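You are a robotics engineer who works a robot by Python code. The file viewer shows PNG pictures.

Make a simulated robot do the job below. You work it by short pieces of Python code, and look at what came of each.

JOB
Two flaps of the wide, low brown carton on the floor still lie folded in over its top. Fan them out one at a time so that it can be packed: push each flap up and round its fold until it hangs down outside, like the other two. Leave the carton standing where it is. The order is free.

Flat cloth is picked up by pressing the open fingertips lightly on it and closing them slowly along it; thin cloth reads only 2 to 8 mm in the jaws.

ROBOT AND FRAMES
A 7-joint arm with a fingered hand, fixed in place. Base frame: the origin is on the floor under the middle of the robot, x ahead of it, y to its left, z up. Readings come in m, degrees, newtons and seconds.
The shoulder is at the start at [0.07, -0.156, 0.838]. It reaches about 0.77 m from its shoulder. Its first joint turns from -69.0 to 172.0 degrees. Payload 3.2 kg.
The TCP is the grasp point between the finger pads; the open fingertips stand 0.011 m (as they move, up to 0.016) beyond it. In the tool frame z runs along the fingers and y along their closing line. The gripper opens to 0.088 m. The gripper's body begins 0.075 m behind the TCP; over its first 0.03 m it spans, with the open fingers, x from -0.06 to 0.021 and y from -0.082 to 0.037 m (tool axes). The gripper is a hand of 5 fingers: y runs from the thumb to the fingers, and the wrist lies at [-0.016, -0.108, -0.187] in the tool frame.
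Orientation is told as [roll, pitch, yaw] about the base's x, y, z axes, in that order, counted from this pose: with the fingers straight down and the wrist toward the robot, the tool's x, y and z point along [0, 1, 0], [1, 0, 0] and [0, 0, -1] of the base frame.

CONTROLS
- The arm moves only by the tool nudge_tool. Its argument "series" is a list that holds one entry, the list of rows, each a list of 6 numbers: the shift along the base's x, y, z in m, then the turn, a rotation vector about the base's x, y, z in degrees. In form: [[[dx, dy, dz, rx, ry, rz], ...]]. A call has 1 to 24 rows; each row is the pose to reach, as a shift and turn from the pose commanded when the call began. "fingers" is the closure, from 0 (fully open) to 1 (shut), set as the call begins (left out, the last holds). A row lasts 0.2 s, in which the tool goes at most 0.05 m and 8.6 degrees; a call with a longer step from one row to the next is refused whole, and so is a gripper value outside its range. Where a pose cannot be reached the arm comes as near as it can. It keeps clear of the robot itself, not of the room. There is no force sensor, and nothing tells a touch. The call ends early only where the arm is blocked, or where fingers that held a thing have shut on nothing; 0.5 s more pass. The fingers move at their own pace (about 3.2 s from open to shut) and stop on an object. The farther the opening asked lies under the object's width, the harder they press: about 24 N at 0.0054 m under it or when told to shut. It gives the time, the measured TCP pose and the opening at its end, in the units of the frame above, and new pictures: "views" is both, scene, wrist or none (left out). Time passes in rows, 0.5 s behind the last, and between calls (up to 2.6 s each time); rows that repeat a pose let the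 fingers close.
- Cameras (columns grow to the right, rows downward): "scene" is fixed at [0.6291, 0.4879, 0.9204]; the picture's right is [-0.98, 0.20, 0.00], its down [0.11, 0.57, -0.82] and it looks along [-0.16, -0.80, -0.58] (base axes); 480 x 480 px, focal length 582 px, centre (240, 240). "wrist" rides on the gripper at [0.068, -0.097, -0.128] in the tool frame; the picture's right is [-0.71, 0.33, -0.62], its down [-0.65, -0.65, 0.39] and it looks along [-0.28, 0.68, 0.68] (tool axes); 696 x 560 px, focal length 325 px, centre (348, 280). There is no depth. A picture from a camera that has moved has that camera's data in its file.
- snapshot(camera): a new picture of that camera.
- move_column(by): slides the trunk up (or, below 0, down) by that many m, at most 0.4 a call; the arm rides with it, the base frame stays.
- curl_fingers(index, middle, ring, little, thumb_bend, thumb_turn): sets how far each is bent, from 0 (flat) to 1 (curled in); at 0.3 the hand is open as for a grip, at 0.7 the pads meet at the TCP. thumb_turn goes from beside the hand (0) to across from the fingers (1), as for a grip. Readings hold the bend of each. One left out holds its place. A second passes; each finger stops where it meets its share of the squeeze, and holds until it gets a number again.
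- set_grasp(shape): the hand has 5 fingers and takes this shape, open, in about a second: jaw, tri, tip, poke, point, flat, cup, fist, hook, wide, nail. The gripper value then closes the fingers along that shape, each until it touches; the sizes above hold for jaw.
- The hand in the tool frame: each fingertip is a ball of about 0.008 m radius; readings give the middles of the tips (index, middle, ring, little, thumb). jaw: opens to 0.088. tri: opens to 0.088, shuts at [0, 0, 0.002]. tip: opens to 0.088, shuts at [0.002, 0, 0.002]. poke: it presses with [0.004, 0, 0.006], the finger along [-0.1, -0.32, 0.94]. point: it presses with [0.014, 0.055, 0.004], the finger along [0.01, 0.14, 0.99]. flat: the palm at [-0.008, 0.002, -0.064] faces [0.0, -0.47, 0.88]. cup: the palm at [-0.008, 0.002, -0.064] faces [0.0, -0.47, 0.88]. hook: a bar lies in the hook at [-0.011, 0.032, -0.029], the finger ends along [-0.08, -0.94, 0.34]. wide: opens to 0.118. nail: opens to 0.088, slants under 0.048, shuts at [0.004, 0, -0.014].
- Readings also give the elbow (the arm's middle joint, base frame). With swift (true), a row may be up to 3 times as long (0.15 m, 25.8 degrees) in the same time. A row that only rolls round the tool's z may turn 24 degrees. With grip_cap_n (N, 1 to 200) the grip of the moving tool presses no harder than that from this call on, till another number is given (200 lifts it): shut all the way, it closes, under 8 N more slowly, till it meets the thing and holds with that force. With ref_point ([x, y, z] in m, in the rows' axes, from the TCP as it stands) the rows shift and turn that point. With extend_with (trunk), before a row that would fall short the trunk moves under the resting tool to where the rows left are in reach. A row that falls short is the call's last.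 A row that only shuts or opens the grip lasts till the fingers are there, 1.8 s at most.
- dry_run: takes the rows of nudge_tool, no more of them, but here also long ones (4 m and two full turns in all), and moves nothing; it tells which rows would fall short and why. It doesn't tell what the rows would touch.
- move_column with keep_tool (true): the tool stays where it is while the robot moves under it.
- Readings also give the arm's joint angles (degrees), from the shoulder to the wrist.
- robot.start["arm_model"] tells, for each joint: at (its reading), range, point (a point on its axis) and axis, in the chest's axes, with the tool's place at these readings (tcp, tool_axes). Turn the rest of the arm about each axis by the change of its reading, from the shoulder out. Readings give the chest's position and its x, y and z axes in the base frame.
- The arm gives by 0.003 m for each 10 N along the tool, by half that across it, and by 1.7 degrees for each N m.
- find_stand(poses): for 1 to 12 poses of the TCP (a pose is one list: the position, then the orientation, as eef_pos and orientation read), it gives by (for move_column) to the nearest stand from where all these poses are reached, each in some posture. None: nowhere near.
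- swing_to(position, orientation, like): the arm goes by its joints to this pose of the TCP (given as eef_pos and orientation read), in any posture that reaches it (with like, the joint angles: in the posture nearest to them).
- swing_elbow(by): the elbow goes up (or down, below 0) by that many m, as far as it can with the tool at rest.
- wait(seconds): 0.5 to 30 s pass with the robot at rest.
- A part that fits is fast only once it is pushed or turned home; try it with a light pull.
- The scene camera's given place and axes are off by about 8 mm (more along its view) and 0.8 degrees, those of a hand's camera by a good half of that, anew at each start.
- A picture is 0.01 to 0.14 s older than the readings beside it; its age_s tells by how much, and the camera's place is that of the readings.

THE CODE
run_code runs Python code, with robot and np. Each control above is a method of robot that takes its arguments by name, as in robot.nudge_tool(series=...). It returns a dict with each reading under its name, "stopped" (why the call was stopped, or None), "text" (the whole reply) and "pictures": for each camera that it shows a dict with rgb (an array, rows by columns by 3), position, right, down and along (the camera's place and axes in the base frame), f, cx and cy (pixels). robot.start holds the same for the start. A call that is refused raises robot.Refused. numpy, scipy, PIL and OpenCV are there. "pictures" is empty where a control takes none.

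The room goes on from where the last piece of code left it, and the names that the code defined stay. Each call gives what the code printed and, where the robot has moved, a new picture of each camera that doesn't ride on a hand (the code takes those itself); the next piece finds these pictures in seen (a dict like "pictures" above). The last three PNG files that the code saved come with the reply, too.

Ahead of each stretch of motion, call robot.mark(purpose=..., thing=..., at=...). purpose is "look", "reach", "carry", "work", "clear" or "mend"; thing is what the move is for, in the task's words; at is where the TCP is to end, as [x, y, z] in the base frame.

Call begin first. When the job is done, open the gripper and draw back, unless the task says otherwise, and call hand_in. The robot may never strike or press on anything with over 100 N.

Request:
begin()

```text
The code runs in /workdir/runs/start0.
time: 0.0
eef_pos: [0.2507, -0.3437, 0.5651]
orientation: [0.1, 0.0, 0.0]
grip_width: 0.0877
shape: jaw
bend: [0.3, 0.3, 0.3, 0.3, 0.3, 0.98]
fingertips: [[0.0095, 0.0508, -0.0013], [-0.0098, 0.0514, 0.0025], [-0.0274, 0.0513, -0.001], [-0.046, 0.0464, -0.0196], [-0.0001, -0.0527, 0.0017]]
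joint angles: [132.9, 7.8, -60.7, 143.5, -68.4, 67.7, 26.0]
elbow: [0.2585, -0.2133, 0.993]
trunk travel left (down, up): [-0.463, 0.377]
chest position: [0.0004, -0.0023, 0.8367]
chest axes: [[1.0, -0.0002, -0.0002], [0.0002, 1.0, 0.0014], [0.0002, -0.0014, 1.0]]
at 0 s; pictures: scene
```

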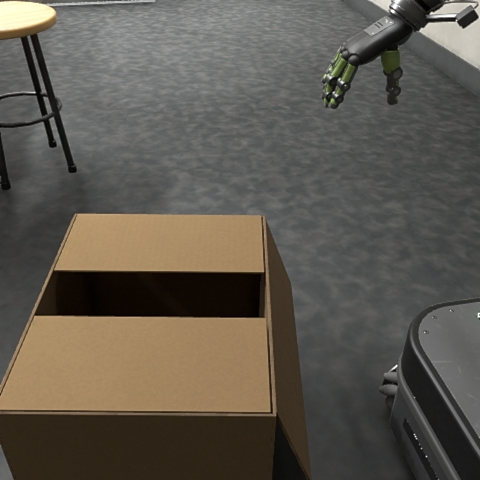

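```python
from PIL import Image
s=robot.start
for k,v in s.items():
    if k not in('pictures',): print(k, v)
for k,p in s['pictures'].items():
    print(k,{a:b for a,b in p.items() if a!='rgb'})
w=robot.snapshot(camera='wrist')
pw=w['pictures']['wrist']; print({a:b for a,b in pw.items() if a!='rgb'})
Image.fromarray(pw['rgb']).save('w0.png')
ps=s['pictures']['scene']
Image.fromarray(ps['rgb']).resize((1440,1440),Image.BICUBIC).save('s0.png')
```

```text
stopped None
text time: 0.0
eef_pos: [0.2507, -0.3437, 0.5651]
orientation: [0.1, 0.0, 0.0]
grip_width: 0.0877
shape: jaw
bend: [0.3, 0.3, 0.3, 0.3, 0.3, 0.98]
fingertips: [[0.0095, 0.0508, -0.0013], [-0.0098, 0.0514, 0.0025], [-0.0274, 0.0513, -0.001], [-0.046, 0.0464, -0.0196], [-0.0001, -0.0527, 0.0017]]
joint angles: [132.9, 7.8, -60.7, 143.5, -68.4, 67.7, 26.0]
elbow: [0.2585, -0.2133, 0.993]
trunk travel left (down, up): [-0.463, 0.377]
chest position: [0.0004, -0.0023, 0.8367]
chest axes: [[1.0, -0.0002, -0.0002], [0.0002, 1.0, 0.0014], [0.0002, -0.0014, 1.0]]
time 0.0
eef_pos [0.2507, -0.3437, 0.5651]
orientation [0.1, 0.0, 0.0]
grip_width 0.0877
shape jaw
bend [0.3, 0.3, 0.3, 0.3, 0.3, 0.98]
fingertips [[0.0095, 0.0508, -0.0013], [-0.0098, 0.0514, 0.0025], [-0.0274, 0.0513, -0.001], [-0.046, 0.0464, -0.0196], [-0.0001, -0.0527, 0.0017]]
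joint angles [132.9, 7.8, -60.7, 143.5, -68.4, 67.7, 26.0]
elbow [0.2585, -0.2133, 0.993]
trunk travel left (down, up) [-0.463, 0.377]
chest position [0.0004, -0.0023, 0.8367]
chest axes [[1.0, -0.0002, -0.0002], [0.0002, 1.0, 0.0014], [0.0002, -0.0014, 1.0]]
arm_model {'at': [132.89, 7.76, -60.68, 143.49, -68.37, 67.74, 25.97], 'range': [[-66.0, 170.0], [-23.0, 147.0], [-147.0, 147.0], [2.0, 144.0], [-164.0, 164.0], [-115.0, 115.0], [-172.0, 172.0]], 'point': [[0.0698, -0.0889, 0.0004], [0.0698, -0.1545, 0.0005], [0.124, -0.1645, 0.0508], [0.2572, -0.2121, 0.1558], [0.2327, -0.2733, 0.0795], [0.1429, -0.3569, -0.0856], [0.176, -0.357, -0.1295]], 'axis': [[0.0, -1.0, 0.0014], [0.6807, -0.0011, -0.7326], [0.7259, -0.1341, 0.6746], [0.6419, 0.4844, -0.5944], [-0.4364, -0.4065, -0.8027], [0.3494, -0.8987, 0.2652], [0.602, -0.0015, -0.7985]], 'slides': [False, False, False, False, False, False, False], 'tcp': [0.2507, -0.3411, -0.2724], 'tool_axes': [[0.0003, 1.0, -0.0017], [1.0, -0.0003, 0.0002], [0.0002, -0.0017, -1.0]]}
scene {'position': array([0.6291, 0.4879, 0.9204]), 'right': array([-0.9806,  0.1962,  0.    ]), 'down': array([ 0.1132,  0.5659, -0.8166]), 'along': array([-0.1602, -0.8008, -0.5771]), 'f': 581.6, 'cx': 240.0, 'cy': 240.0, 'age_s': 0.1}
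wrist {'position': array([ 0.153 , -0.2754,  0.6935]), 'right': array([ 0.3317, -0.7082,  0.6232]), 'down': array([-0.6547, -0.6485, -0.3885]), 'along': array([ 0.6792, -0.2791, -0.6787]), 'f': 325.4, 'cx': 348.0, 'cy': 280.0, 'age_s': 0.055}
{'position': array([ 0.153 , -0.2754,  0.6935]), 'right': array([ 0.3317, -0.7082,  0.6232]), 'down': array([-0.6547, -0.6485, -0.3885]), 'along': array([ 0.6792, -0.2791, -0.6787]), 'f': 325.4, 'cx': 348.0, 'cy': 280.0, 'age_s': 0.055}
at 0 s; pictures: w0.png, s0.png
```

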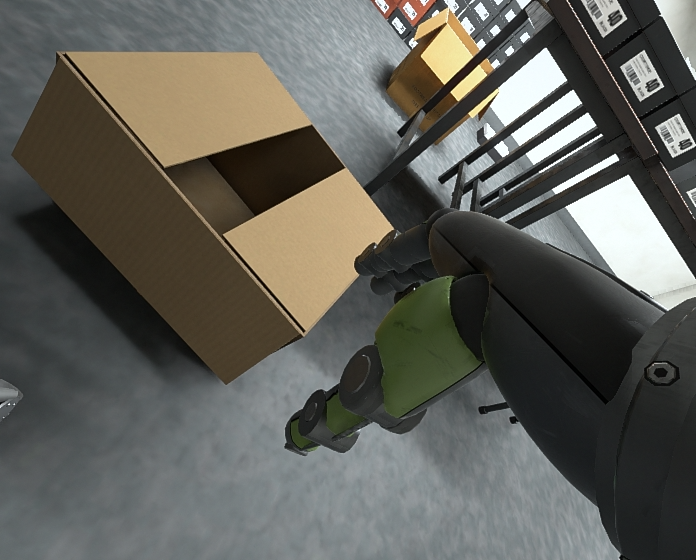

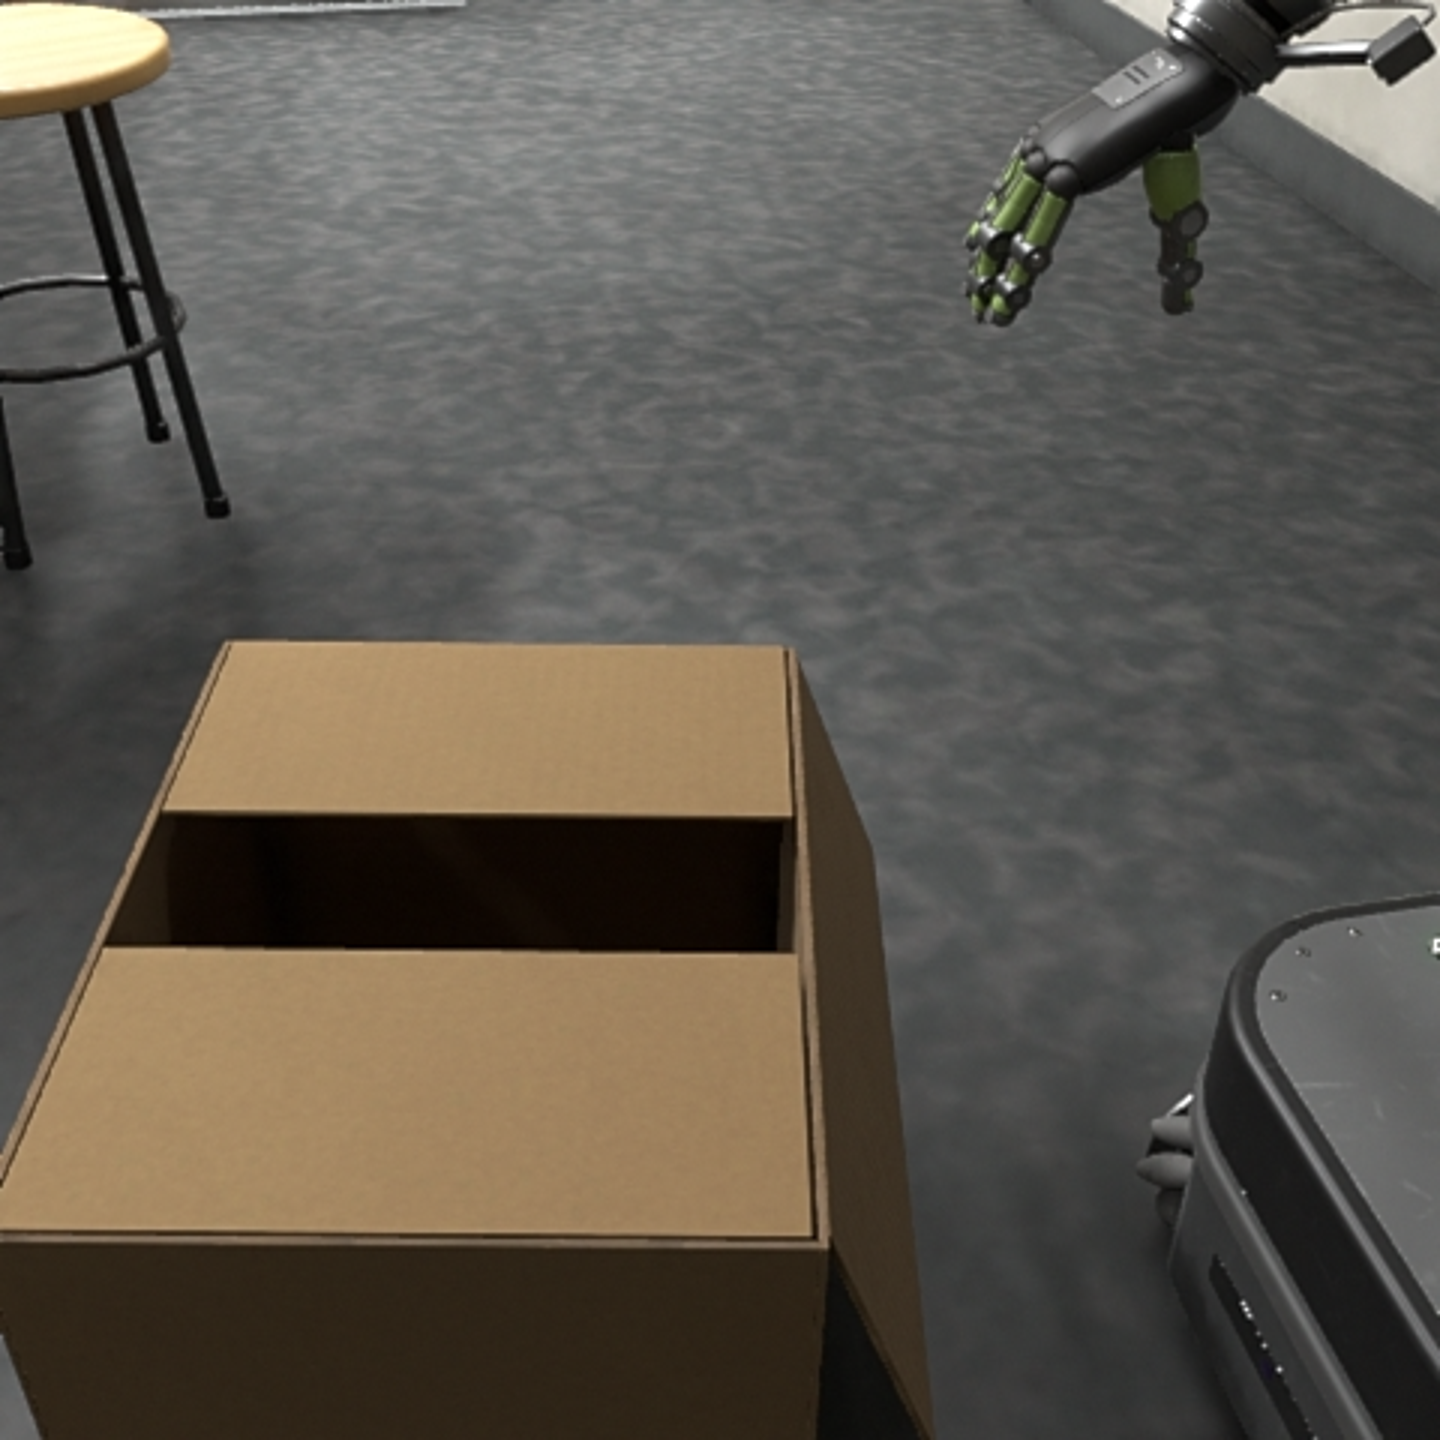

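```python
def ray(p,u,v):
    d=np.array(p['along'])+np.array(p['right'])*(u-p['cx'])/p['f']+np.array(p['down'])*(v-p['cy'])/p['f']
    return np.array(p['position']),d/np.linalg.norm(d)
def tri(*obs):
    A=np.zeros((3,3));b=np.zeros(3);rs=[]
    for p,u,v in obs:
        o,d=ray(p,u,v);M=np.eye(3)-np.outer(d,d);A+=M;b+=M@o;rs.append((o,M))
    x=np.linalg.solve(A,b)
    return x,[float(np.linalg.norm(M@(x-o))) for o,M in rs]
def onz(p,u,v,z):
    o,d=ray(p,u,v);return o+d*(z-o[2])/d[2]
def proj(p,x):
    r=np.array(x)-p['position'];z=r@p['along']
    return np.array([p['cx']+p['f']*(r@p['right'])/z,p['cy']+p['f']*(r@p['down'])/z])
np.set_printoptions(precision=4,suppress=True)
pairs={'nearR':((797,648),(303,337)),'nearL':((829,1243),(58,53)),'Aedge near':((792,817),(224,233)),'Aedge far':((162,811),(346,169)),'Bedge near':((797,954),(165,167)),'Bedge far':((104,947),(311,125))}
for k,(a,b) in pairs.items():
    print(k,*tri((ps,a[0]/3,a[1]/3),(pw,*b)))
Image.fromarray(pw['rgb'][20:420,0:440]).resize((1320,1200),Image.BICUBIC).save('w0.png')
```

```text
nearR [ 0.3947 -0.4138  0.3142] [0.005670821699673261, 0.005670821699673276]
nearL [0.4873 0.0373 0.3167] [0.005507002464283006, 0.005507002464283019]
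Aedge near [ 0.4391 -0.2411  0.3199] [0.004694791564850322, 0.004694791564850285]
Aedge far [ 0.7804 -0.3155  0.3166] [0.006153664657669131, 0.006153664657669189]
Bedge near [ 0.4605 -0.1337  0.3192] [0.005868942513573385, 0.005868942513573312]
Bedge far [ 0.8009 -0.2046  0.3175] [0.007602665039663928, 0.007602665039663826]
at 0 s; pictures: w0.png
```

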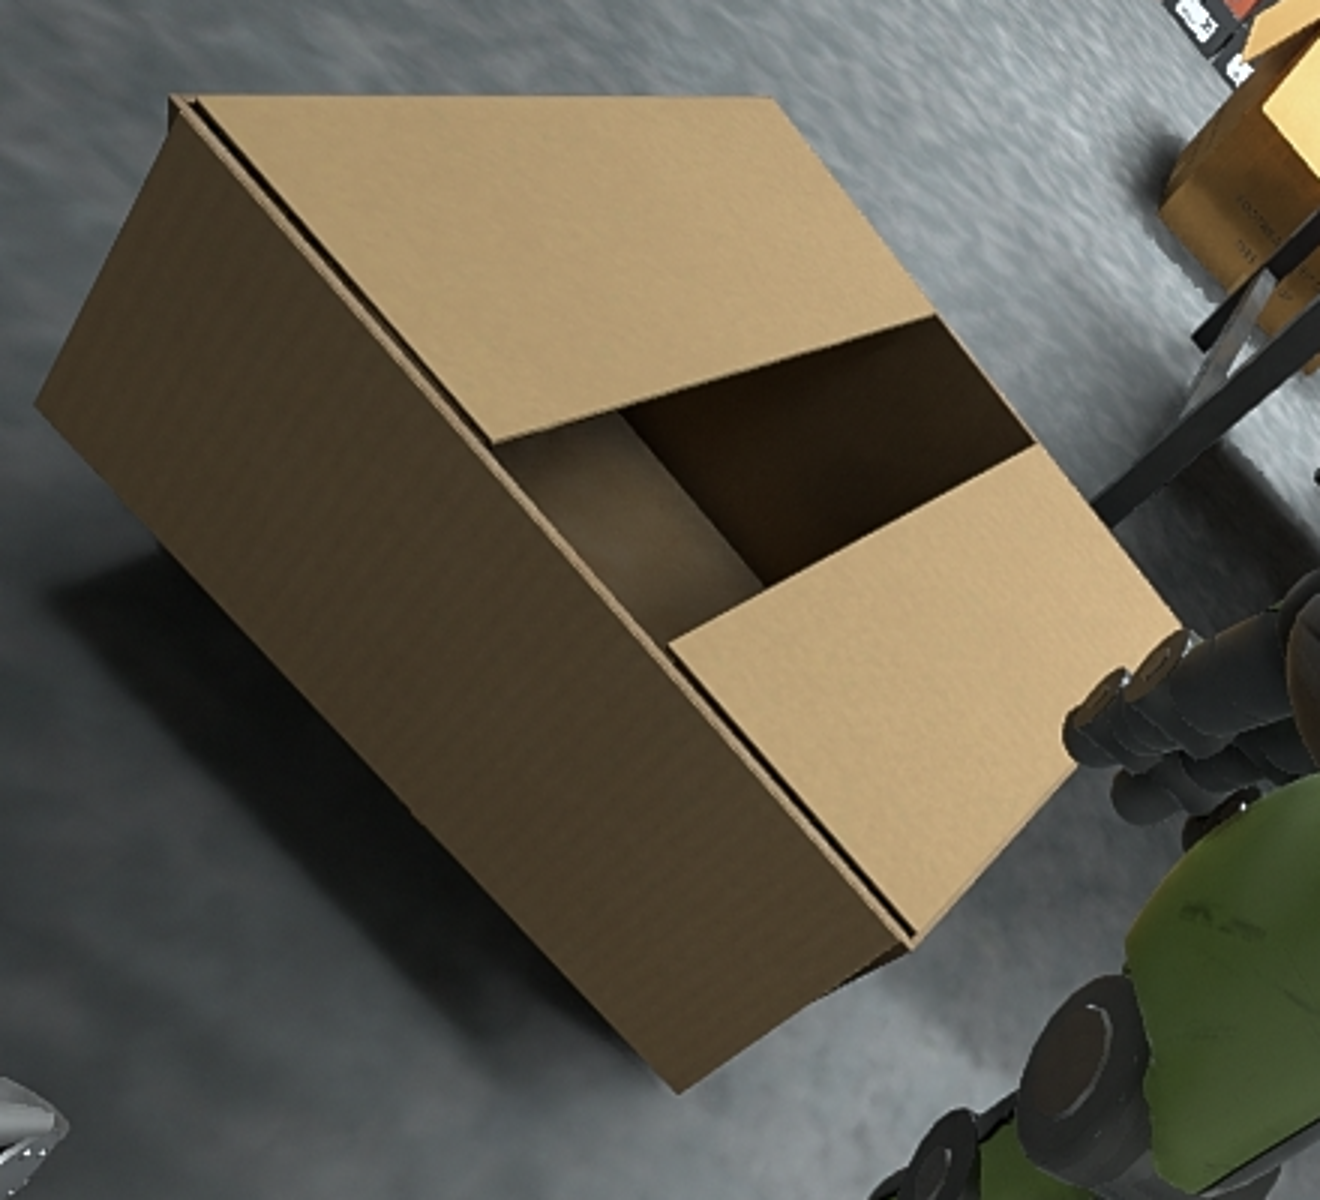

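```python
from scipy.optimize import least_squares
from scipy.spatial.transform import Rotation as Rot
def W3(x,y): return ((x+.5)/3-.5,(y+.5)/3-.5+20)
def S3(x,y): return ((x+.5)/3-.5,(y+.5)/3-.5)
def cpts(q):
    x,y,yaw,H,L,Wd,F,hang,F2=q
    u=np.array([np.cos(yaw),np.sin(yaw),0]);v=np.array([-np.sin(yaw),np.cos(yaw),0]);z=np.array([0,0,1.])
    o=np.array([x,y,H])
    P=lambda a,b,c=0:o+a*u+b*v+c*z
    return dict(nR=P(0,-L/2),nL=P(0,L/2),fR=P(Wd,-L/2),fL=P(Wd,L/2),An=P(.008,-L/2+F),Af=P(Wd-.008,-L/2+F),Bn=P(.008,L/2-F),Bf=P(Wd-.008,L/2-F),
      hR=P(-F2*np.sin(hang),-L/2+.005,-F2*np.cos(hang)),hL=P(-F2*np.sin(hang),L/2-.005,-F2*np.cos(hang)))
obsS=dict(nR=S3(797,648),nL=S3(829,1243),fR=S3(225,641),An=S3(791,816),Af=S3(162,811),Bn=S3(797,954),Bf=S3(104,947),hR=S3(873,850))
obsW=dict(nR=W3(914,948),nL=W3(171,95),fL=W3(773,98),An=W3(669,644),Af=W3(1033,445),Bn=W3(493,441),Bf=W3(934,314),hR=W3(679,1094),hL=W3(35,404))
def adj(p,e):
    R=Rot.from_rotvec(e[3:]).as_matrix();q=dict(p);q['position']=p['position']+e[:3]
    for k in('right','down','along'):q[k]=R@p[k]
    return q
R0=np.array([[0,1,0],[1,0,0],[0,0,-1.]]).T
def Rof(o): return Rot.from_euler('xyz',o,degrees=True).as_matrix()@R0
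tips0=np.array(s['eef_pos'])+np.array(s['fingertips'])@Rof(s['orientation']).T
print([proj(ps,t)*3+1 for t in tips0]); print([proj(pw,t) for t in tips0])
def res(x):
    c=cpts(x[:9]);a=adj(ps,x[9:15]);b=adj(pw,x[15:21]);r=[]
    for k,uv in obsS.items(): r+=list((proj(a,c[k])-uv)/.7)
    for k,uv in obsW.items(): r+=list((proj(b,c[k])-uv)/.7)
    r+=list(x[9:12]/.006)+list(x[12:15]/np.radians(.5))+list(x[15:18]/.003)+list(x[18:21]/np.radians(.3))
    return np.array(r)
f=least_squares(res,np.r_[.441,-.188,-.2,.317,.46,.36,.175,.3,.175,np.zeros(12)])
print(f.x, np.degrees(f.x[[2,7]]), f.cost); print(np.sqrt(np.diag(np.linalg.inv(f.jac.T@f.jac)))[:9]); print(f.fun)
for z in(.2,.25,.3): print('base',z,onz(ps,412,330,z),onz(ps,440,302,z),onz(ps,479,440,z))
print('stool legs',onz(ps,73,171,0),onz(ps,6,188,0),onz(ps,53,146,0))
print('table legs',onz(pw,368,192,0),onz(pw,402,134,0))
```

```text
[array([1025.9677,  314.405 ]), array([1012.0416,  307.6215]), array([1002.112 ,  289.2686]), array([1002.7462,  243.2939]), array([1202.215 ,  298.4193])]
[array([366.7108, 264.463 ]), array([383.587 , 285.9739]), array([405.3275, 301.2862]), array([445.3181, 315.3124]), array([306.2186, 434.3537])]
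[ 0.4388 -0.183  -0.206   0.3212  0.4581  0.3611  0.1738  0.3413  0.1728
 -0.0021  0.0021 -0.0028  0.002   0.0075 -0.0025  0.0005 -0.0005  0.0007
  0.0021 -0.0075 -0.0011] [-11.8009  19.5572] 6.112023620052675
[0.0034 0.0032 0.0043 0.0045 0.0037 0.0029 0.0015 0.0065 0.002 ]
[-0.2765 -1.1153 -0.1935 -0.471  -0.406  -0.4518  0.0545  0.4974  0.5967
 -0.0653  0.0245  0.5132  0.0209  0.5846  0.2805  0.5539 -1.3029 -0.5783
 -0.0261 -0.3217  0.0305 -0.5644 -0.1681  0.1873  0.9721  0.1206  0.4887
  0.7226 -0.1116  0.2654  0.7901  0.148  -0.1907 -0.0496 -0.3438  0.3468
 -0.4641  0.2254  0.8576 -0.2811  0.1719 -0.1734  0.2321  0.4037 -1.4243
 -0.2044]
base 0.2 [ 0.186  -0.1831  0.2   ] [ 0.1027 -0.2421  0.2   ] [0.1889 0.0466 0.2   ]
base 0.25 [ 0.2168 -0.1365  0.25  ] [ 0.1392 -0.1914  0.25  ] [0.2194 0.0772 0.25  ]
base 0.3 [ 0.2475 -0.0899  0.3   ] [ 0.1757 -0.1408  0.3   ] [0.25   0.1078 0.3   ]
stool legs [ 0.836  -1.2836  0.    ] [ 1.0385 -1.2108  0.    ] [ 0.912  -1.4875  0.    ]
table legs [ 1.2887 -0.4662  0.    ] [ 1.931  -0.4581  0.    ]
at 0 s; pictures: none, as the robot has not moved
```

```python
Q=f.x[:9].copy(); eS=f.x[9:15].copy()
def setQ(q):
    global U,V,Z,O,L,Wd,F,H
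    x,y,yaw,H,L,Wd,F,_,_=q
    U=np.array([np.cos(yaw),np.sin(yaw),0]);V=np.array([-np.sin(yaw),np.cos(yaw),0]);Z=np.array([0,0,1.]);O=np.array([x,y,H])
setQ(Q)
ft=np.array([0,.79,.61]);ft/=np.linalg.norm(ft)
def Rhand(alpha,rho):
    a=np.radians(alpha)
    fw=U*np.sin(a)-Z*np.cos(a);pw_=V;xw=np.cross(fw,pw_)
    xt=np.array([1,0,0.]);pt=np.cross(xt,ft)
    return Rot.from_rotvec(U*np.radians(rho)).as_matrix()@np.c_[xw,fw,pw_]@np.c_[xt,ft,pt].T
def eul(R): return Rot.from_matrix(R@R0.T).as_euler('xyz',degrees=True)
tipT=np.array([-.01,.089,-.02])
def rough(sg,th,alpha=45,a=.09,r=.13):
    n=sg*V;t=np.radians(th)
    phi=np.interp(th,[0,45,250],[45,45,115])
    R=Rhand(alpha,sg*(90-phi))
    tip=O+a*U+n*L/2+r*(-n*np.cos(t)+Z*np.sin(t))
    return tip-R@tipT,R
def rows_from(poses,p0,Rr,dz=0):
    return [[float(x) for x in np.r_[p+[0,0,dz]-p0,Rot.from_matrix(R@Rr.T).as_rotvec(degrees=True)]] for p,R in poses]
ths=[-15,45,90,135,180,215,250]
PA=[rough(-1,t) for t in ths];PB=[rough(1,t) for t in ths]
for p,R in PA+PB: print(p,eul(R),'wrist',p+R@[-.016,-.108,-.187])
print(robot.find_stand(poses=[[float(x) for x in np.r_[p,eul(R)]] for p,R in (PA[::2]+PB)])['text'])
p0=np.array(s['eef_pos']);Rs=Rof(s['orientation'])
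for dz in(.2,.25,.3):
    print(dz,robot.dry_run(series=[rows_from(PA+[PA[4],PA[2]]+PB,p0,Rs,dz)])['text'])
```

```text
[ 0.4895 -0.2138  0.272 ] [ 30.0219  -2.0863 -67.7416] wrist [ 0.3471 -0.1494  0.4218]
[ 0.4826 -0.2467  0.3975] [ 30.0219  -2.0863 -67.7416] wrist [ 0.3402 -0.1823  0.5474]
[ 0.4641 -0.3356  0.4584] [ 38.7062  10.619  -67.0903] wrist [ 0.3133 -0.3113  0.6119]
[ 0.4443 -0.4304  0.4425] [ 48.1453  23.0656 -64.3335] wrist [ 0.2852 -0.4456  0.5887]
[ 0.4343 -0.4781  0.3707] [ 59.4714  34.8397 -58.8079] wrist [ 0.2677 -0.5296  0.4991]
[ 0.4367 -0.4666  0.3094] [ 70.6215  43.0954 -51.7642] wrist [ 0.265  -0.5423  0.4175]
[ 0.4465 -0.4199  0.2724] [ 84.9029  49.9541 -41.3567] wrist [ 0.2707 -0.5152  0.3555]
[ 0.5179 -0.078   0.3713] [116.9395  55.8846 -15.5224] wrist [ 0.3379 -0.1935  0.4052]
[ 0.5248 -0.045   0.4968] [116.9395  55.8846 -15.5224] wrist [ 0.3448 -0.1605  0.5307]
[0.548  0.0661 0.5278] [ 91.4667  52.0612 -36.252 ] wrist [ 0.3709 -0.0353  0.6002]
[0.5707 0.1747 0.4771] [ 71.9181  43.8714 -50.8719] wrist [0.3985 0.0968 0.5829]
[0.5815 0.2266 0.368 ] [ 57.6823  33.221  -59.8093] wrist [0.4159 0.18   0.4995]
[0.5784 0.2116 0.2777] [ 48.9575  24.0315 -64.009 ] wrist [0.4187 0.1933 0.4228]
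[0.5667 0.1555 0.213 ] [ 41.4288  14.4156 -66.4998] wrist [0.4134 0.1677 0.3655]
by: -0.4
0.2 would fall short: row 1, 13, 15, 16 (row 1: joint 4 at its end (1 is at the shoulder); short by 0.244 m and 62.0 degrees; the last pose is in reach with the trunk moved by -0.1 m; with extend_with the robot looks for a place from which the rows are in reach)
fingertips at the last pose, as now bent (base frame): [[0.592, 0.114, 0.407], [0.581, 0.111, 0.391], [0.565, 0.107, 0.383], [0.54, 0.1, 0.386], [0.547, 0.205, 0.424]]
0.25 would fall short: row 1, 13 (row 1: joint 4 at its end (1 is at the shoulder); short by 0.255 m and 68.0 degrees; another posture of the arm reaches the last pose; with extend_with the robot looks for a place from which the rows are in reach)
fingertips at the last pose, as now bent (base frame): [[0.592, 0.114, 0.457], [0.581, 0.111, 0.441], [0.565, 0.107, 0.433], [0.54, 0.1, 0.436], [0.547, 0.205, 0.474]]
0.3 would fall short: row 1, 2, 3, 13 (row 1: joint 4 at its end (1 is at the shoulder); short by 0.261 m and 70.0 degrees; another posture of the arm reaches the last pose; with extend_with the robot looks for a place from which the rows are in reach)
fingertips at the last pose, as now bent (base frame): [[0.592, 0.114, 0.507], [0.581, 0.111, 0.491], [0.565, 0.107, 0.483], [0.54, 0.1, 0.486], [0.547, 0.205, 0.524]]
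at 0 s; pictures: scene
```

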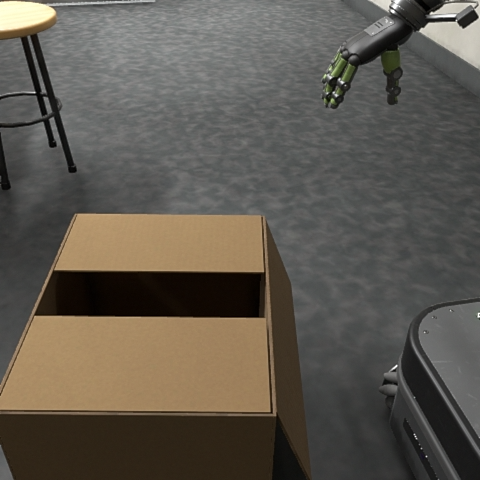

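```python
am=s['arm_model'];AT=np.array(am['at']);RNG=np.array(am['range']);PT=np.array(am['point']);AX=np.array(am['axis']);AX/=np.linalg.norm(AX,axis=1)[:,None]
CH0=np.array(s['chest position']);CA=np.array(s['chest axes']).T
def rot(ax,a):
    K=np.array([[0,-ax[2],ax[1]],[ax[2],0,-ax[0]],[-ax[1],ax[0],0]]);return np.eye(3)+np.sin(a)*K+(1-np.cos(a))*K@K
def fk(q,dz=0):
    R=np.eye(3);t=np.zeros(3);pts=[]
    for i in range(7):
        pts.append(R@PT[i]+t)
        Ri=rot(AX[i],np.radians(q[i]-AT[i]));t=t+R@(PT[i]-Ri@PT[i]);R=R@Ri
    c=CH0+[0,0,dz]
    return c+CA@(R@am['tcp']+t),CA@R@np.array(am['tool_axes']).T,c+np.array(pts)@CA.T
def ik(p,R,q0,dz,w=2e-5):
    def r(q):
        a,b,_=fk(q,dz);return np.r_[a-p,.2*Rot.from_matrix(b@R.T).as_rotvec(),w*(q-q0)]
    o=least_squares(r,np.clip(q0,RNG[:,0]+2.1,RNG[:,1]-2.1),bounds=(RNG[:,0]+2,RNG[:,1]-2),x_scale=30)
    return o.x,np.linalg.norm(o.fun[:6])
for dz in(-.2,-.3):
    q=AT.copy();print(dz)
    for p,R in PA+[PA[4],PA[2]]+PB:
        q,e=ik(p,R,q,dz);print(q.round(0),round(e,4),fk(q,dz)[2][3])
```

```text
-0.2
[116.   6.   4. 114.  37.  50.  33.] 0.0 [ 0.3045 -0.1824  0.7206]
[147.   5.  -4. 131.  41.  36.  26.] 0.0 [ 0.2281 -0.1807  0.8295]
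[168.  20. -29. 130.  -3.  13.  49.] 0.0001 [ 0.1418 -0.2546  0.8557]
[148.  20. -50. 110. -85.  41. 140.] 0.0001 [ 0.2066 -0.2628  0.8178]
[130.  43. -45.  86. -94.  55. 151.] 0.0 [ 0.2106 -0.3415  0.7304]
[109.  54. -27.  70. -95.  62. 158.] 0.0 [ 0.2081 -0.3645  0.6569]
[ 90.  53. -11.  64. -90.  68. 162.] 0.0 [ 0.2149 -0.359   0.6098]
[121.  36. -48.  86. -83.  63. 152.] 0.0 [ 0.2422 -0.3198  0.717 ]
[139. -21. -44. 130. -55.  41. 137.] 0.0 [ 0.2431 -0.0866  0.8034]
[113.   1.  -6. 112. -37.  76. 153.] 0.0 [ 0.3104 -0.1654  0.7062]
[142.  -2.  -1. 128. -36.  62. 159.] 0.0 [ 0.2438 -0.1486  0.8168]
[157. -21.  16. 120. -17.  33. 159.] 0.0 [ 0.184  -0.0609  0.8379]
[139. -21.  32.  94.  54.  22.  74.] 0.0001 [ 0.2378 -0.054   0.7915]
[100. -21.  46.  62.  66.  45.  23.] 0.0 [ 0.2949 -0.0491  0.6579]
[ 69. -21.  68.  39.  39.  58.  -1.] 0.0001 [ 0.274  -0.0435  0.5465]
[ 62. -21.  63.  33.  38.  59.  -7.] 0.0 [ 0.2606 -0.0445  0.5199]
-0.3
[139. -21.  -5. 127.  38.  26.  53.] 0.0 [ 0.243  -0.0702  0.6957]
[167. -21. -11. 134.  40.   6.  38.] 0.0 [ 0.1513 -0.0727  0.7581]
[168. -13. -39. 128.  80. -24. -15.] 0.0 [ 0.1429 -0.1188  0.7732]
[162.  12. -54. 110.  71. -41. -16.] 0.0 [ 0.1588 -0.2289  0.7595]
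[154.  36. -54.  92.  69. -52. -15.] 0.0 [ 0.1679 -0.3223  0.6971]
[145.  51. -46.  84.  68. -56. -14.] 0.0 [ 0.1667 -0.3625  0.6415]
[138.  60. -34.  84.  68. -56. -13.] 0.0 [ 0.162  -0.3795  0.6044]
[154.  37. -54.  92.  69. -51. -15.] 0.0 [ 0.1666 -0.323   0.6971]
[168. -13. -39. 128.  80. -24. -15.] 0.0 [ 0.1429 -0.1188  0.7732]
[137.  10.  -4. 127. 136. -63. -28.] 0.0 [ 0.2565 -0.2026  0.6975]
[166.   9.   1. 133. 135. -42. -15.] 0.0 [ 0.1585 -0.1935  0.7681]
[168.  -1.  22. 119. 162. -13. -32.] 0.0022 [ 0.1473 -0.1399  0.7743]
[156. -21.  32.  94. 105.  12.  30.] 0.0001 [ 0.1833 -0.054   0.7349]
[122. -21.  45.  70.  88.  43.  16.] 0.0 [ 0.2722 -0.0491  0.6376]
[100. -21.  50.  59.  73.  56.   6.] 0.0 [ 0.294  -0.0476  0.5595]
[ 96. -20.  43.  62.  71.  59.   4.] 0.0 [ 0.2977 -0.053   0.5391]
at 0 s; pictures: none, as the robot has not moved
```

```python
robot.mark(purpose='reach',thing='right flap of the carton',at=[0.53,-0.22,0.30])
r=robot.set_grasp(shape='flat');print(r['text'])
pw1=robot.snapshot(camera='wrist')['pictures']['wrist'];ps1=robot.snapshot(camera='scene')['pictures']['scene']
Image.fromarray(pw1['rgb']).save('w1.png')
Image.fromarray(ps1['rgb'][0:160,280:480]).resize((1200,960),Image.BICUBIC).save('s1.png')
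tips=np.array(r['eef_pos'])+np.array(r['fingertips'])@Rof(r['orientation']).T
print([(proj(adj(ps,eS),t)-[280,0])*6+2.5 for t in tips]);print([proj(pw1,t) for t in tips])
```

```text
time: 0.9
eef_pos: [0.2519, -0.342, 0.5642]
orientation: [0.1, 0.0, 0.0]
grip_width: 0.0
shape: flat
bend: [0.01, 0.05, 0.05, 0.01, 0.85, 0.08]
fingertips: [[0.0109, 0.0805, -0.0219], [-0.0106, 0.085, -0.0135], [-0.0336, 0.0772, -0.0176], [-0.0556, 0.0606, -0.0322], [0.046, 0.0379, -0.0388]]
joint angles: [133.0, 7.6, -60.7, 143.6, -68.4, 67.7, 26.1]
elbow: [0.257, -0.2125, 0.9949]
trunk travel left (down, up): [-0.463, 0.377]
chest position: [0.0004, -0.0023, 0.8367]
chest axes: [[1.0, 0.0, -0.0002], [0.0, 1.0, 0.0014], [0.0002, -0.0014, 1.0]]
[array([241.6648, 558.6909]), array([197.3193, 560.9036]), array([200.848 , 513.0432]), array([239.5447, 428.3382]), array([455.4958, 533.0741])]
[array([397.4784, 219.9253]), array([410.8182, 244.4813]), array([434.9391, 271.0702]), array([471.1273, 300.8374]), array([355.1852, 198.1641])]
at 1 s; pictures: scene, w1.png, s1.png
```

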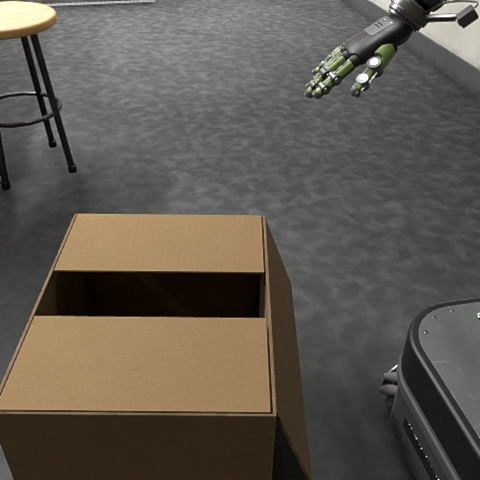

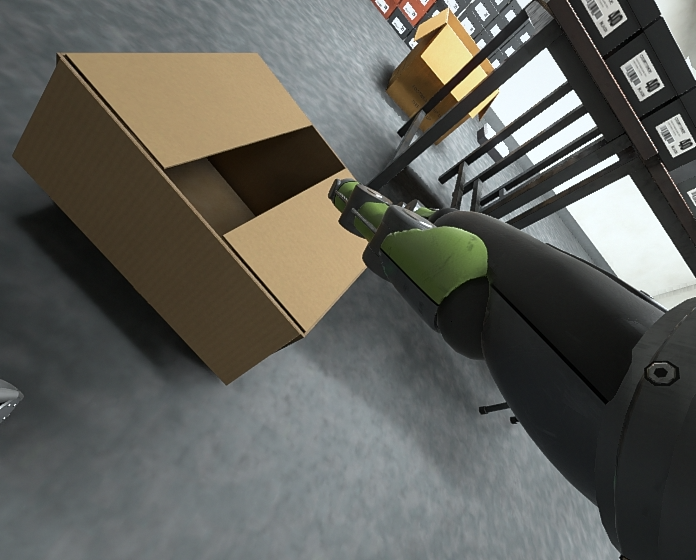

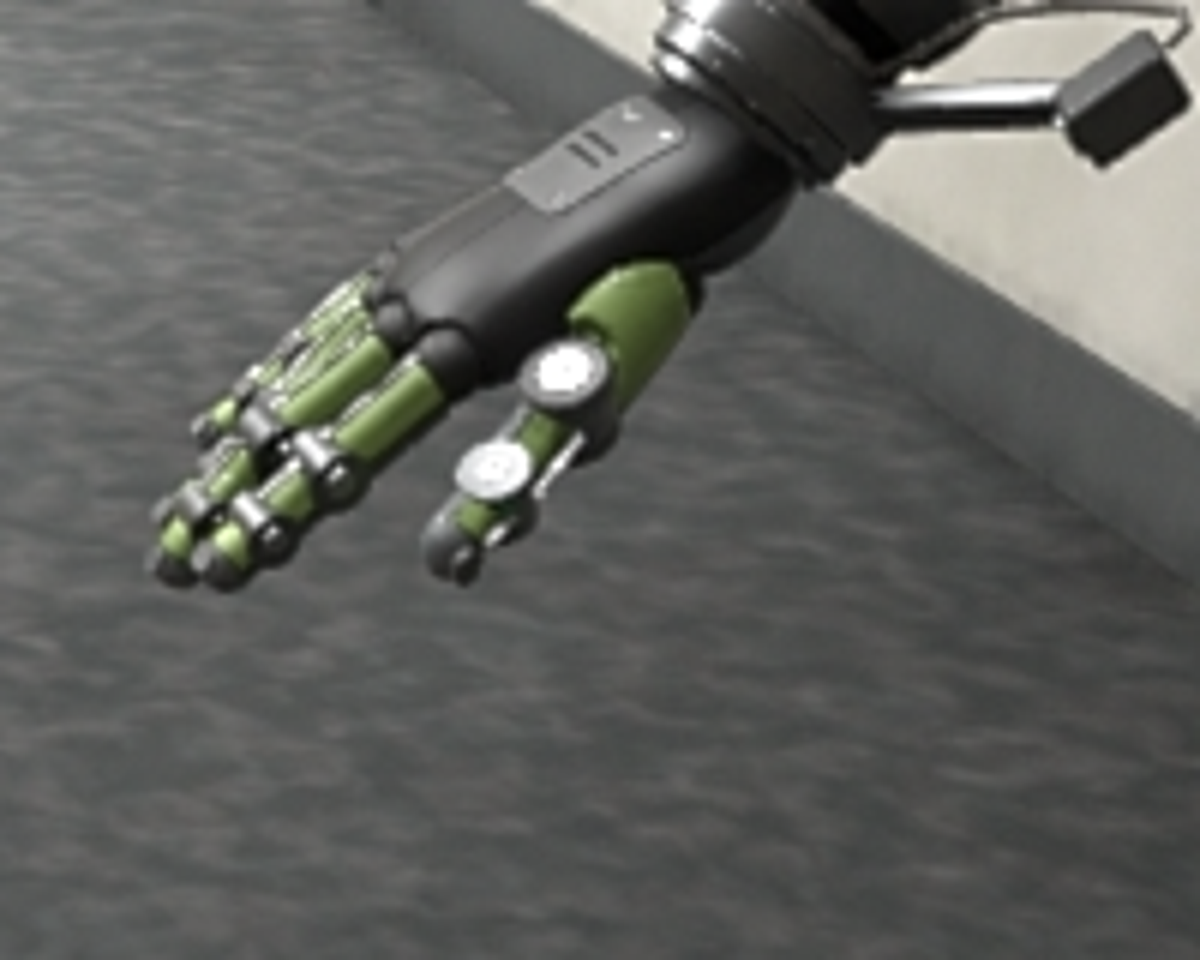

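```python
def res2(x):
    a=adj(ps,x[9:15])
    return np.r_[res(x),(proj(a,tips0[0])-S3(1003,311))/1.2,(proj(a,tips0[4])-S3(1178,298))/1.2]
f2=least_squares(res2,f.x);print(f2.x,f2.cost);Q=f2.x[:9].copy();eS=f2.x[9:15].copy();setQ(Q)
pS=adj(ps,eS)
pc=np.array(r['eef_pos']);Rc=Rof(r['orientation'])
def ontool(px,py,xt):
    o,d=ray(pS,(px-2.5)/6+280,(py-2.5)/6);o=Rc.T@(o-pc);d=Rc.T@d;return o+d*(xt-o[0])/d[0]
for nme,a in dict(iTip=(225,562,.011),iDIP=(262,525,.011),iPIP=(325,468,.01),iMCP=(450,358,.01),mTip=(175,560,-.0106),mMCP=(395,325,-.009),tTip=(452,545,.046),t2=(495,485,.045),t1=(565,390,.04),t0=(650,300,.015),fl=(760,80,-.016),cam=(1120,100,.068)).items(): print(nme,ontool(*a))
```

```text
[ 0.4351 -0.1817 -0.2075  0.3236  0.4566  0.3597  0.1733  0.3429  0.1719
 -0.0045  0.0013 -0.0026  0.0015  0.0082 -0.0046 -0.0019  0.0006  0.0018
  0.0035 -0.0068 -0.0017] 7.129458015372583
iTip [ 0.011   0.0806 -0.0224]
iDIP [ 0.011   0.0715 -0.0316]
iPIP [ 0.01    0.0557 -0.0451]
iMCP [ 0.01    0.0255 -0.0715]
mTip [-0.0106  0.0868 -0.0152]
mMCP [-0.009   0.0335 -0.0743]
tTip [ 0.046   0.0341 -0.0367]
t2 [ 0.045   0.0244 -0.051 ]
t1 [ 0.04    0.0071 -0.0721]
t0 [ 0.015  -0.0239 -0.0848]
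fl [-0.016  -0.0596 -0.1287]
cam [ 0.068  -0.1084 -0.1426]
at 1 s; pictures: none, as the robot has not moved
```

```python
ft=np.array([0,.75,.66]);ft/=np.linalg.norm(ft)
TIP=np.array(r['fingertips']);MCP=np.array([[.01,.0255,-.0715],[-.01,.029,-.071],[-.029,.022,-.072],[-.046,.012,-.076]])
def build():
    global SP,SR,SN
    sp=[]
    for i in range(4):
        for k in np.linspace(0,1,11): sp.append((TIP[i]*(1-k)+MCP[i]*k,.008 if k==0 else .009,'f%d_%.1f'%(i,k)))
        b=np.array([.004-.0135*i,-.045,-.112])
        for k in np.linspace(.15,1,6): sp.append((MCP[i]*(1-k)+b*k,.014+.01*k,'palm'))
    sp+=[(TIP[4],.009,'thumb'),([.045,.024,-.051],.012,'thumb'),([.04,.007,-.072],.014,'thumb'),([.015,-.024,-.085],.018,'thumb0'),([-.016,-.06,-.125],.04,'flange'),([-.016,-.108,-.187],.05,'wrist'),([.068,-.105,-.138],.03,'cam')]
    SP=np.array([a for a,_,_ in sp]);SR=np.array([a for _,a,_ in sp]);SN=np.array([a for _,_,a in sp])
build()
PHI0=42
def frame(sg,th):
    n=sg*V;t=np.radians(th);return O+n*(L/2-.003)-.002*Z,-n*np.cos(t)+Z*np.sin(t),n*np.sin(t)+Z*np.cos(t)
PAR={-1:dict(al=([0,42,120,250],[35,42,55,50]),a=([0,250],[.13,.13]),ph=112),1:dict(al=([0,42,120,250],[35,42,58,58]),a=([0,42,200,250],[.13,.13,.095,.095]),ph=112)}
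def arc(sg,th,rc=.125,off=0):
    P=PAR[sg]
    phi=np.interp(th,[0,PHI0,250],[PHI0,PHI0,P['ph']])
    R=Rhand(np.interp(th,*P['al']),sg*(90-phi));X=SP@R.T
    h,d,t=frame(sg,max(th,PHI0))
    fi=np.char.startswith(SN,'f')&(SN!='flange')
    fd=sg*V*np.cos(np.radians(phi))-Z*np.sin(np.radians(phi))
    k=np.argmax(X@fd)
    pd=rc-X[k]@d
    m=fi&(X@d+pd<F+.003)
    pt=-.002-off-np.max(X[m]@t+SR[m])
    p=h+pd*d+pt*t+(np.interp(th,*P['a'])-(R@TIP[1])@U)*U
    if th<PHI0: p=p+(F-.003)*(frame(sg,th)[1]-d)
    return p,R
def clear(p,R,thA,thB):
    X=p+SP@R.T;out={}
    def rect(o,e1,l1,e2,l2):
        Y=X-o;c=o+np.outer(np.clip(Y@e1,0,l1),e1)+np.outer(np.clip(Y@e2,0,l2),e2);dd=np.linalg.norm(X-c,axis=1)-SR-.002;k=dd.argmin();return round(float(dd[k]),3),str(SN[k])
    for nme,sg,th in(('A',-1,thA),('B',1,thB)):
        h,d,t=frame(sg,th);out[nme]=rect(h,U,Wd,d,F-.003)
    out['wall']=rect(O-V*L/2,V,L,-Z,H)
    out['hang']=rect(O-V*L/2,V,L,-Z*.94-U*.34,F)
    return out
def entry(sg):
    p,R=arc(sg,0);ph=np.radians(PHI0);fd=sg*V*np.cos(ph)-Z*np.sin(ph);N=sg*V*np.sin(ph)+Z*np.cos(ph)
    return [(p-fd*k-N*c,R) for k,c in((.11,.012),(.08,.017),(.05,.018),(.02,.018),(.003,.013))]
for sg in(-1,1):
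    for p,R in entry(sg): print('in',p,clear(p,R,0 if sg<0 else 250,0))
    for th in(0,20,42,60,90,120,150,180,210,235,250):
        p,R=arc(sg,th);print(th,p,clear(p,R,*((th,0) if sg<0 else (250,th))))
from scipy.spatial.transform import Slerp
def lerp(A,B,n,via=None):
    sl=Slerp([0,1],Rot.from_matrix([A[1],B[1]]));o=[]
    for k in np.linspace(0,1,n+1)[1:]:
        p=A[0]*(1-k)+B[0]*k if via is None else A[0]*(1-k)**2+2*k*(1-k)*np.array(via)+B[0]*k*k
        o.append((p,sl(k).as_matrix()))
    return o
for dz in(-.18,-.24):
    print(dz)
    path=lerp((pc+[0,0,dz],Rc),entry(-1)[0],10,via=[.4,-.3,.46])+entry(-1)+[arc(-1,t) for t in range(0,250,10)]
    path+=lerp(path[-1],entry(1)[0],15,via=[.48,-.55,.55])+entry(1)+[arc(1,t) for t in range(0,251,10)]
    q=AT.copy()
    for i,(p,R) in enumerate(path):
        q,e=ik(p,R,q,dz)
        if i%5==0 or e>.001: print(i,q.round(0),round(e,4),fk(q,dz)[2][3])
```

```text
'B': (0.184, 'flange'), 'wall': (0.117, 'f3_0.1'), 'hang': (0.117, 'f3_0.1')}
90 [ 0.5011 -0.3285  0.4621] {'A': (0.0, 'f3_0.0'), 'B': (0.258, 'flange'), 'wall': (0.135, 'f3_0.0'), 'hang': (0.135, 'f3_0.0')}
120 [ 0.4836 -0.3938  0.4663] {'A': (-0.0, 'f3_0.0'), 'B': (0.316, 'flange'), 'wall': (0.135, 'f3_0.1'), 'hang': (0.135, 'f3_0.1')}
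150 [ 0.4728 -0.449   0.4378] {'A': (-0.0, 'f3_0.0'), 'B': (0.355, 'flange'), 'wall': (0.132, 'f3_0.3'), 'hang': (0.132, 'f3_0.3')}
180 [ 0.4673 -0.4793  0.3887] {'A': (0.0, 'f3_0.0'), 'B': (0.372, 'flange'), 'wall': (0.119, 'palm'), 'hang': (0.119, 'palm')}
210 [ 0.4683 -0.4787  0.3353] {'A': (0.0, 'f3_0.0'), 'B': (0.367, 'flange'), 'wall': (0.096, 'palm'), 'hang': (0.096, 'palm')}
235 [ 0.4737 -0.4564  0.2995] {'A': (-0.0, 'f3_0.0'), 'B': (0.347, 'flange'), 'wall': (0.066, 'flange'), 'hang': (0.066, 'flange')}
250 [ 0.4785 -0.4358  0.2855] {'A': (0.0, 'f3_0.0'), 'B': (0.329, 'flange'), 'wall': (0.047, 'flange'), 'hang': (0.047, 'flange')}
in [ 0.5384 -0.2116  0.4339] {'A': (0.125, 'wrist'), 'B': (0.059, 'f2_0.0'), 'wall': (0.066, 'f3_0.5'), 'hang': (0.066, 'f3_0.5')}
in [ 0.5423 -0.1931  0.4101] {'A': (0.11, 'wrist'), 'B': (0.035, 'f2_0.0'), 'wall': (0.048, 'palm'), 'hang': (0.048, 'palm')}
in [ 0.5468 -0.1719  0.3893] {'A': (0.104, 'wrist'), 'B': (0.019, 'f2_0.0'), 'wall': (0.033, 'palm'), 'hang': (0.033, 'palm')}
in [ 0.5513 -0.1501  0.3692] {'A': (0.105, 'wrist'), 'B': (0.018, 'f3_0.3'), 'wall': (0.019, 'palm'), 'hang': (0.019, 'palm')}
in [ 0.5546 -0.1345  0.3615] {'A': (0.112, 'wrist'), 'B': (0.013, 'f3_0.6'), 'wall': (0.014, 'palm'), 'hang': (0.014, 'palm')}
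0 [ 0.5569 -0.1238  0.3692] {'A': (0.126, 'wrist'), 'B': (0.001, 'f3_0.7'), 'wall': (0.019, 'palm'), 'hang': (0.019, 'palm')}
20 [ 0.5561 -0.1131  0.4274] {'A': (0.173, 'wrist'), 'B': (0.001, 'f3_0.7'), 'wall': (0.058, 'palm'), 'hang': (0.058, 'palm')}
42 [ 0.56   -0.0795  0.4829] {'A': (0.238, 'wrist'), 'B': (0.0, 'f3_0.1'), 'wall': (0.096, 'f3_0.1'), 'hang': (0.096, 'f3_0.1')}
60 [ 0.561  -0.0406  0.51  ] {'A': (0.3, 'wrist'), 'B': (0.0, 'f3_0.0'), 'wall': (0.115, 'f3_0.1'), 'hang': (0.115, 'f3_0.1')}
90 [0.5653 0.035  0.5303] {'A': (0.395, 'wrist'), 'B': (-0.0, 'f3_0.0'), 'wall': (0.13, 'f3_0.0'), 'hang': (0.13, 'f3_0.0')}
120 [0.5706 0.1132 0.5144] {'A': (0.471, 'wrist'), 'B': (-0.0, 'f3_0.0'), 'wall': (0.127, 'f3_0.1'), 'hang': (0.127, 'f3_0.1')}
150 [0.577  0.176  0.4645] {'A': (0.523, 'wrist'), 'B': (0.0, 'f3_0.0'), 'wall': (0.122, 'f3_0.2'), 'hang': (0.122, 'f3_0.2')}
180 [0.5774 0.2102 0.3933] {'A': (0.551, 'wrist'), 'B': (0.0, 'f3_0.0'), 'wall': (0.116, 'f3_0.5'), 'hang': (0.116, 'f3_0.5')}
210 [0.5727 0.2093 0.3176] {'A': (0.552, 'palm'), 'B': (-0.0, 'f3_0.0'), 'wall': (0.099, 'palm'), 'hang': (0.099, 'palm')}
235 [0.5672 0.183  0.2636] {'A': (0.529, 'f3_0.1'), 'B': (0.0, 'f3_0.0'), 'wall': (0.074, 'f3_0.5'), 'hang': (0.075, 'palm')}
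250 [0.5621 0.1589 0.2391] {'A': (0.505, 'f3_0.1'), 'B': (0.0, 'f3_0.0'), 'wall': (0.049, 'f3_0.5'), 'hang': (0.052, 'palm')}
-0.18
0 [135.   3. -57. 142. -66.  64.  38.] 0.0131 [ 0.255  -0.1949  0.8211]
1 [137.  -3. -52. 142. -61.  59.  49.] 0.0196 [ 0.2529 -0.1669  0.8274]
2 [139.  -9. -44. 142. -52.  51.  59.] 0.023 [ 0.2478 -0.1353  0.8318]
3 [142. -16. -34. 142. -39.  42.  65.] 0.0205 [ 0.2385 -0.1018  0.8336]
4 [145. -21. -22. 142. -18.  33.  63.] 0.0093 [ 0.2262 -0.0774  0.8356]
5 [147. -21. -11. 139.   9.  28.  50.] 0.0 [ 0.2222 -0.0728  0.8369]
10 [118. -18.  11.  88. 100.  46.  -8.] 0.0 [ 0.2906 -0.0762  0.7434]
15 [108. -15.  -3.  90.  83.  35.   9.] 0.0 [ 0.3073 -0.0933  0.7049]
20 [138.  -6.  -5. 119.  52.  31.  26.] 0.0 [ 0.2566 -0.1329  0.822 ]
25 [166.  35. -26. 124.   6.  23.  29.] 0.0 [ 0.142  -0.3101  0.8411]
30 [164.  49. -43. 104. -84.  23. 115.] 0.0 [ 0.1297 -0.358   0.7931]
35 [ 132.   66.  -23.   76. -107.   39.  147.] 0.0 [ 0.1555 -0.3882  0.6984]
40 [ 103.   63.   -5.   63. -106.   53.  163.] 0.0 [ 0.1828 -0.3801  0.6539]
42 [110.  50. -29.  67. -90.  68. 170.] 0.0033 [ 0.2202 -0.3548  0.686 ]
43 [116.  48. -34.  71. -90.  69. 170.] 0.0114 [ 0.2201 -0.3515  0.7039]
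44 [121.  46. -37.  75. -90.  69. 170.] 0.0186 [ 0.2193 -0.3477  0.7193]
45 [125.  44. -39.  78. -90.  70. 170.] 0.0245 [ 0.2187 -0.3433  0.7325]
46 [128.  43. -39.  82. -90.  70. 170.] 0.0291 [ 0.2182 -0.3387  0.744 ]
47 [130.  41. -39.  86. -90.  69. 170.] 0.0323 [ 0.2178 -0.3339  0.7538]
48 [133.  40. -39.  89. -90.  68. 170.] 0.034 [ 0.2174 -0.3295  0.7621]
49 [134.  39. -37.  93. -90.  67. 170.] 0.0341 [ 0.2169 -0.3258  0.7687]
50 [136.  38. -34.  96. -90.  65. 170.] 0.0328 [ 0.2163 -0.3233  0.7731]
51 [136.  38. -30.  99. -90.  62. 170.] 0.0298 [ 0.2159 -0.3225  0.7748]
52 [136.  39. -25. 102. -90.  58. 170.] 0.0251 [ 0.2163 -0.3237  0.7726]
53 [134.  41. -18. 103. -90.  53. 170.] 0.0189 [ 0.2188 -0.3264  0.7652]
54 [130.  43.  -9. 103. -90.  48. 170.] 0.0114 [ 0.2249 -0.3292  0.7513]
55 [130.  43.  -9. 103. -90.  48. 170.] 0.0114 [ 0.2249 -0.3292  0.7512]
56 [123.  43.  -3. 100. -90.  47. 170.] 0.0041 [ 0.237  -0.3273  0.7323]
60 [109.  37.  10.  96. -78.  44. 161.] 0.0 [ 0.2703 -0.3015  0.6969]
65 [136.  29.   9. 119. -44.  39. 139.] 0.0 [ 0.243  -0.273   0.7954]
70 [147. -13.  22. 116.  12.  38. 121.] 0.0 [ 0.2232 -0.0896  0.843 ]
75 [123. -21.  36.  88.  50.  47.  65.] 0.0 [ 0.2719 -0.0522  0.7614]
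80 [ 81. -21.  51.  55.  36.  62.  25.] 0.0 [ 0.2886 -0.0473  0.6038]
85 [ 57. -20.  61.  36.  17.  64.   5.] 0.0 [ 0.252  -0.049   0.5233]
-0.24
0 [135.   1. -59. 142. -69.  65.  42.] 0.0156 [ 0.2552 -0.184   0.7631]
1 [135. -10. -56. 142. -66.  63.  58.] 0.0237 [ 0.2563 -0.1382  0.763 ]
2 [136. -21. -51. 142. -62.  57.  75.] 0.0281 [ 0.2485 -0.0883  0.7583]
3 [150. -21. -37. 142. -58.  37.  81.] 0.0268 [ 0.208  -0.0836  0.7924]
4 [158. -21. -23. 142. -37.  22.  76.] 0.0177 [ 0.1837 -0.0779  0.8054]
5 [160. -21. -11. 142.   4.  18.  50.] 0.0 [ 0.1747 -0.0725  0.808 ]
10 [130. -18.  12.  94. 108.  44. -16.] 0.0 [ 0.2663 -0.0727  0.7274]
15 [121. -19.  -3.  99.  91.  30.   4.] 0.0 [ 0.2865 -0.0772  0.694 ]
20 [150. -10.  -7. 122.  64.  22.  14.] 0.0 [ 0.2161 -0.1151  0.7957]
25 [168.  14. -30. 126. -25.  14.  75.] 0.0001 [ 0.1434 -0.2304  0.8245]
30 [162.  33. -47. 107. -89.  30. 133.] 0.0 [ 0.1481 -0.3094  0.7792]
35 [ 143.   53.  -39.   85. -101.   44.  150.] 0.0 [ 0.1681 -0.3667  0.6915]
40 [ 128.   59.  -26.   75. -107.   53.  165.] 0.0 [ 0.1768 -0.377   0.649 ]
42 [125.  44. -41.  77. -90.  69. 170.] 0.0094 [ 0.2193 -0.3415  0.6757]
43 [129.  42. -44.  80. -90.  70. 170.] 0.0193 [ 0.2161 -0.3373  0.6901]
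44 [133.  40. -46.  83. -90.  70. 170.] 0.0279 [ 0.2131 -0.3328  0.7027]
45 [136.  39. -47.  86. -90.  71. 170.] 0.0351 [ 0.2103 -0.3279  0.7138]
46 [139.  37. -47.  89. -90.  70. 170.] 0.0407 [ 0.2076 -0.323   0.7236]
47 [141.  36. -46.  93. -90.  70. 170.] 0.0447 [ 0.2049 -0.3183  0.7323]
48 [143.  35. -45.  96. -90.  69. 170.] 0.0471 [ 0.2019 -0.3142  0.7399]
49 [145.  34. -42. 100. -90.  67. 170.] 0.0478 [ 0.1984 -0.3114  0.746 ]
50 [147.  34. -39. 103. -90.  64. 170.] 0.0466 [ 0.1944 -0.3104  0.7504]
51 [149.  35. -35. 107. -90.  60. 170.] 0.0436 [ 0.19   -0.3122  0.7521]
52 [150.  37. -30. 109. -90.  55. 170.] 0.0385 [ 0.1865 -0.3171  0.7497]
53 [149.  40. -23. 111. -90.  49. 170.] 0.0313 [ 0.1856 -0.3249  0.7419]
54 [146.  44. -15. 112. -90.  42. 170.] 0.0221 [ 0.1902 -0.3334  0.7273]
55 [146.  44. -15. 112. -90.  42. 170.] 0.0221 [ 0.1902 -0.3334  0.7273]
56 [139.  44.  -9. 109. -90.  42. 170.] 0.0132 [ 0.2053 -0.333   0.7121]
57 [133.  44.  -3. 107. -90.  40. 170.] 0.0049 [ 0.2189 -0.3316  0.6964]
60 [124.  41.   7. 105. -81.  38. 164.] 0.0 [ 0.2437 -0.3167  0.68  ]
65 [150.  27.   7. 123. -45.  33. 146.] 0.0 [ 0.2074 -0.266   0.7753]
70 [162. -21.  20. 118.   4.  27. 139.] 0.0 [ 0.1654 -0.0597  0.8069]
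75 [136. -21.  38.  92.  61.  41.  60.] 0.0 [ 0.2426 -0.0517  0.7446]
80 [ 97. -21.  49.  66.  49.  62.  27.] 0.0 [ 0.2953 -0.0482  0.6061]
85 [ 81. -20.  45.  58.  43.  67.  15.] 0.0 [ 0.2911 -0.0541  0.5404]
at 1 s; pictures: none, as the robot has not moved
```

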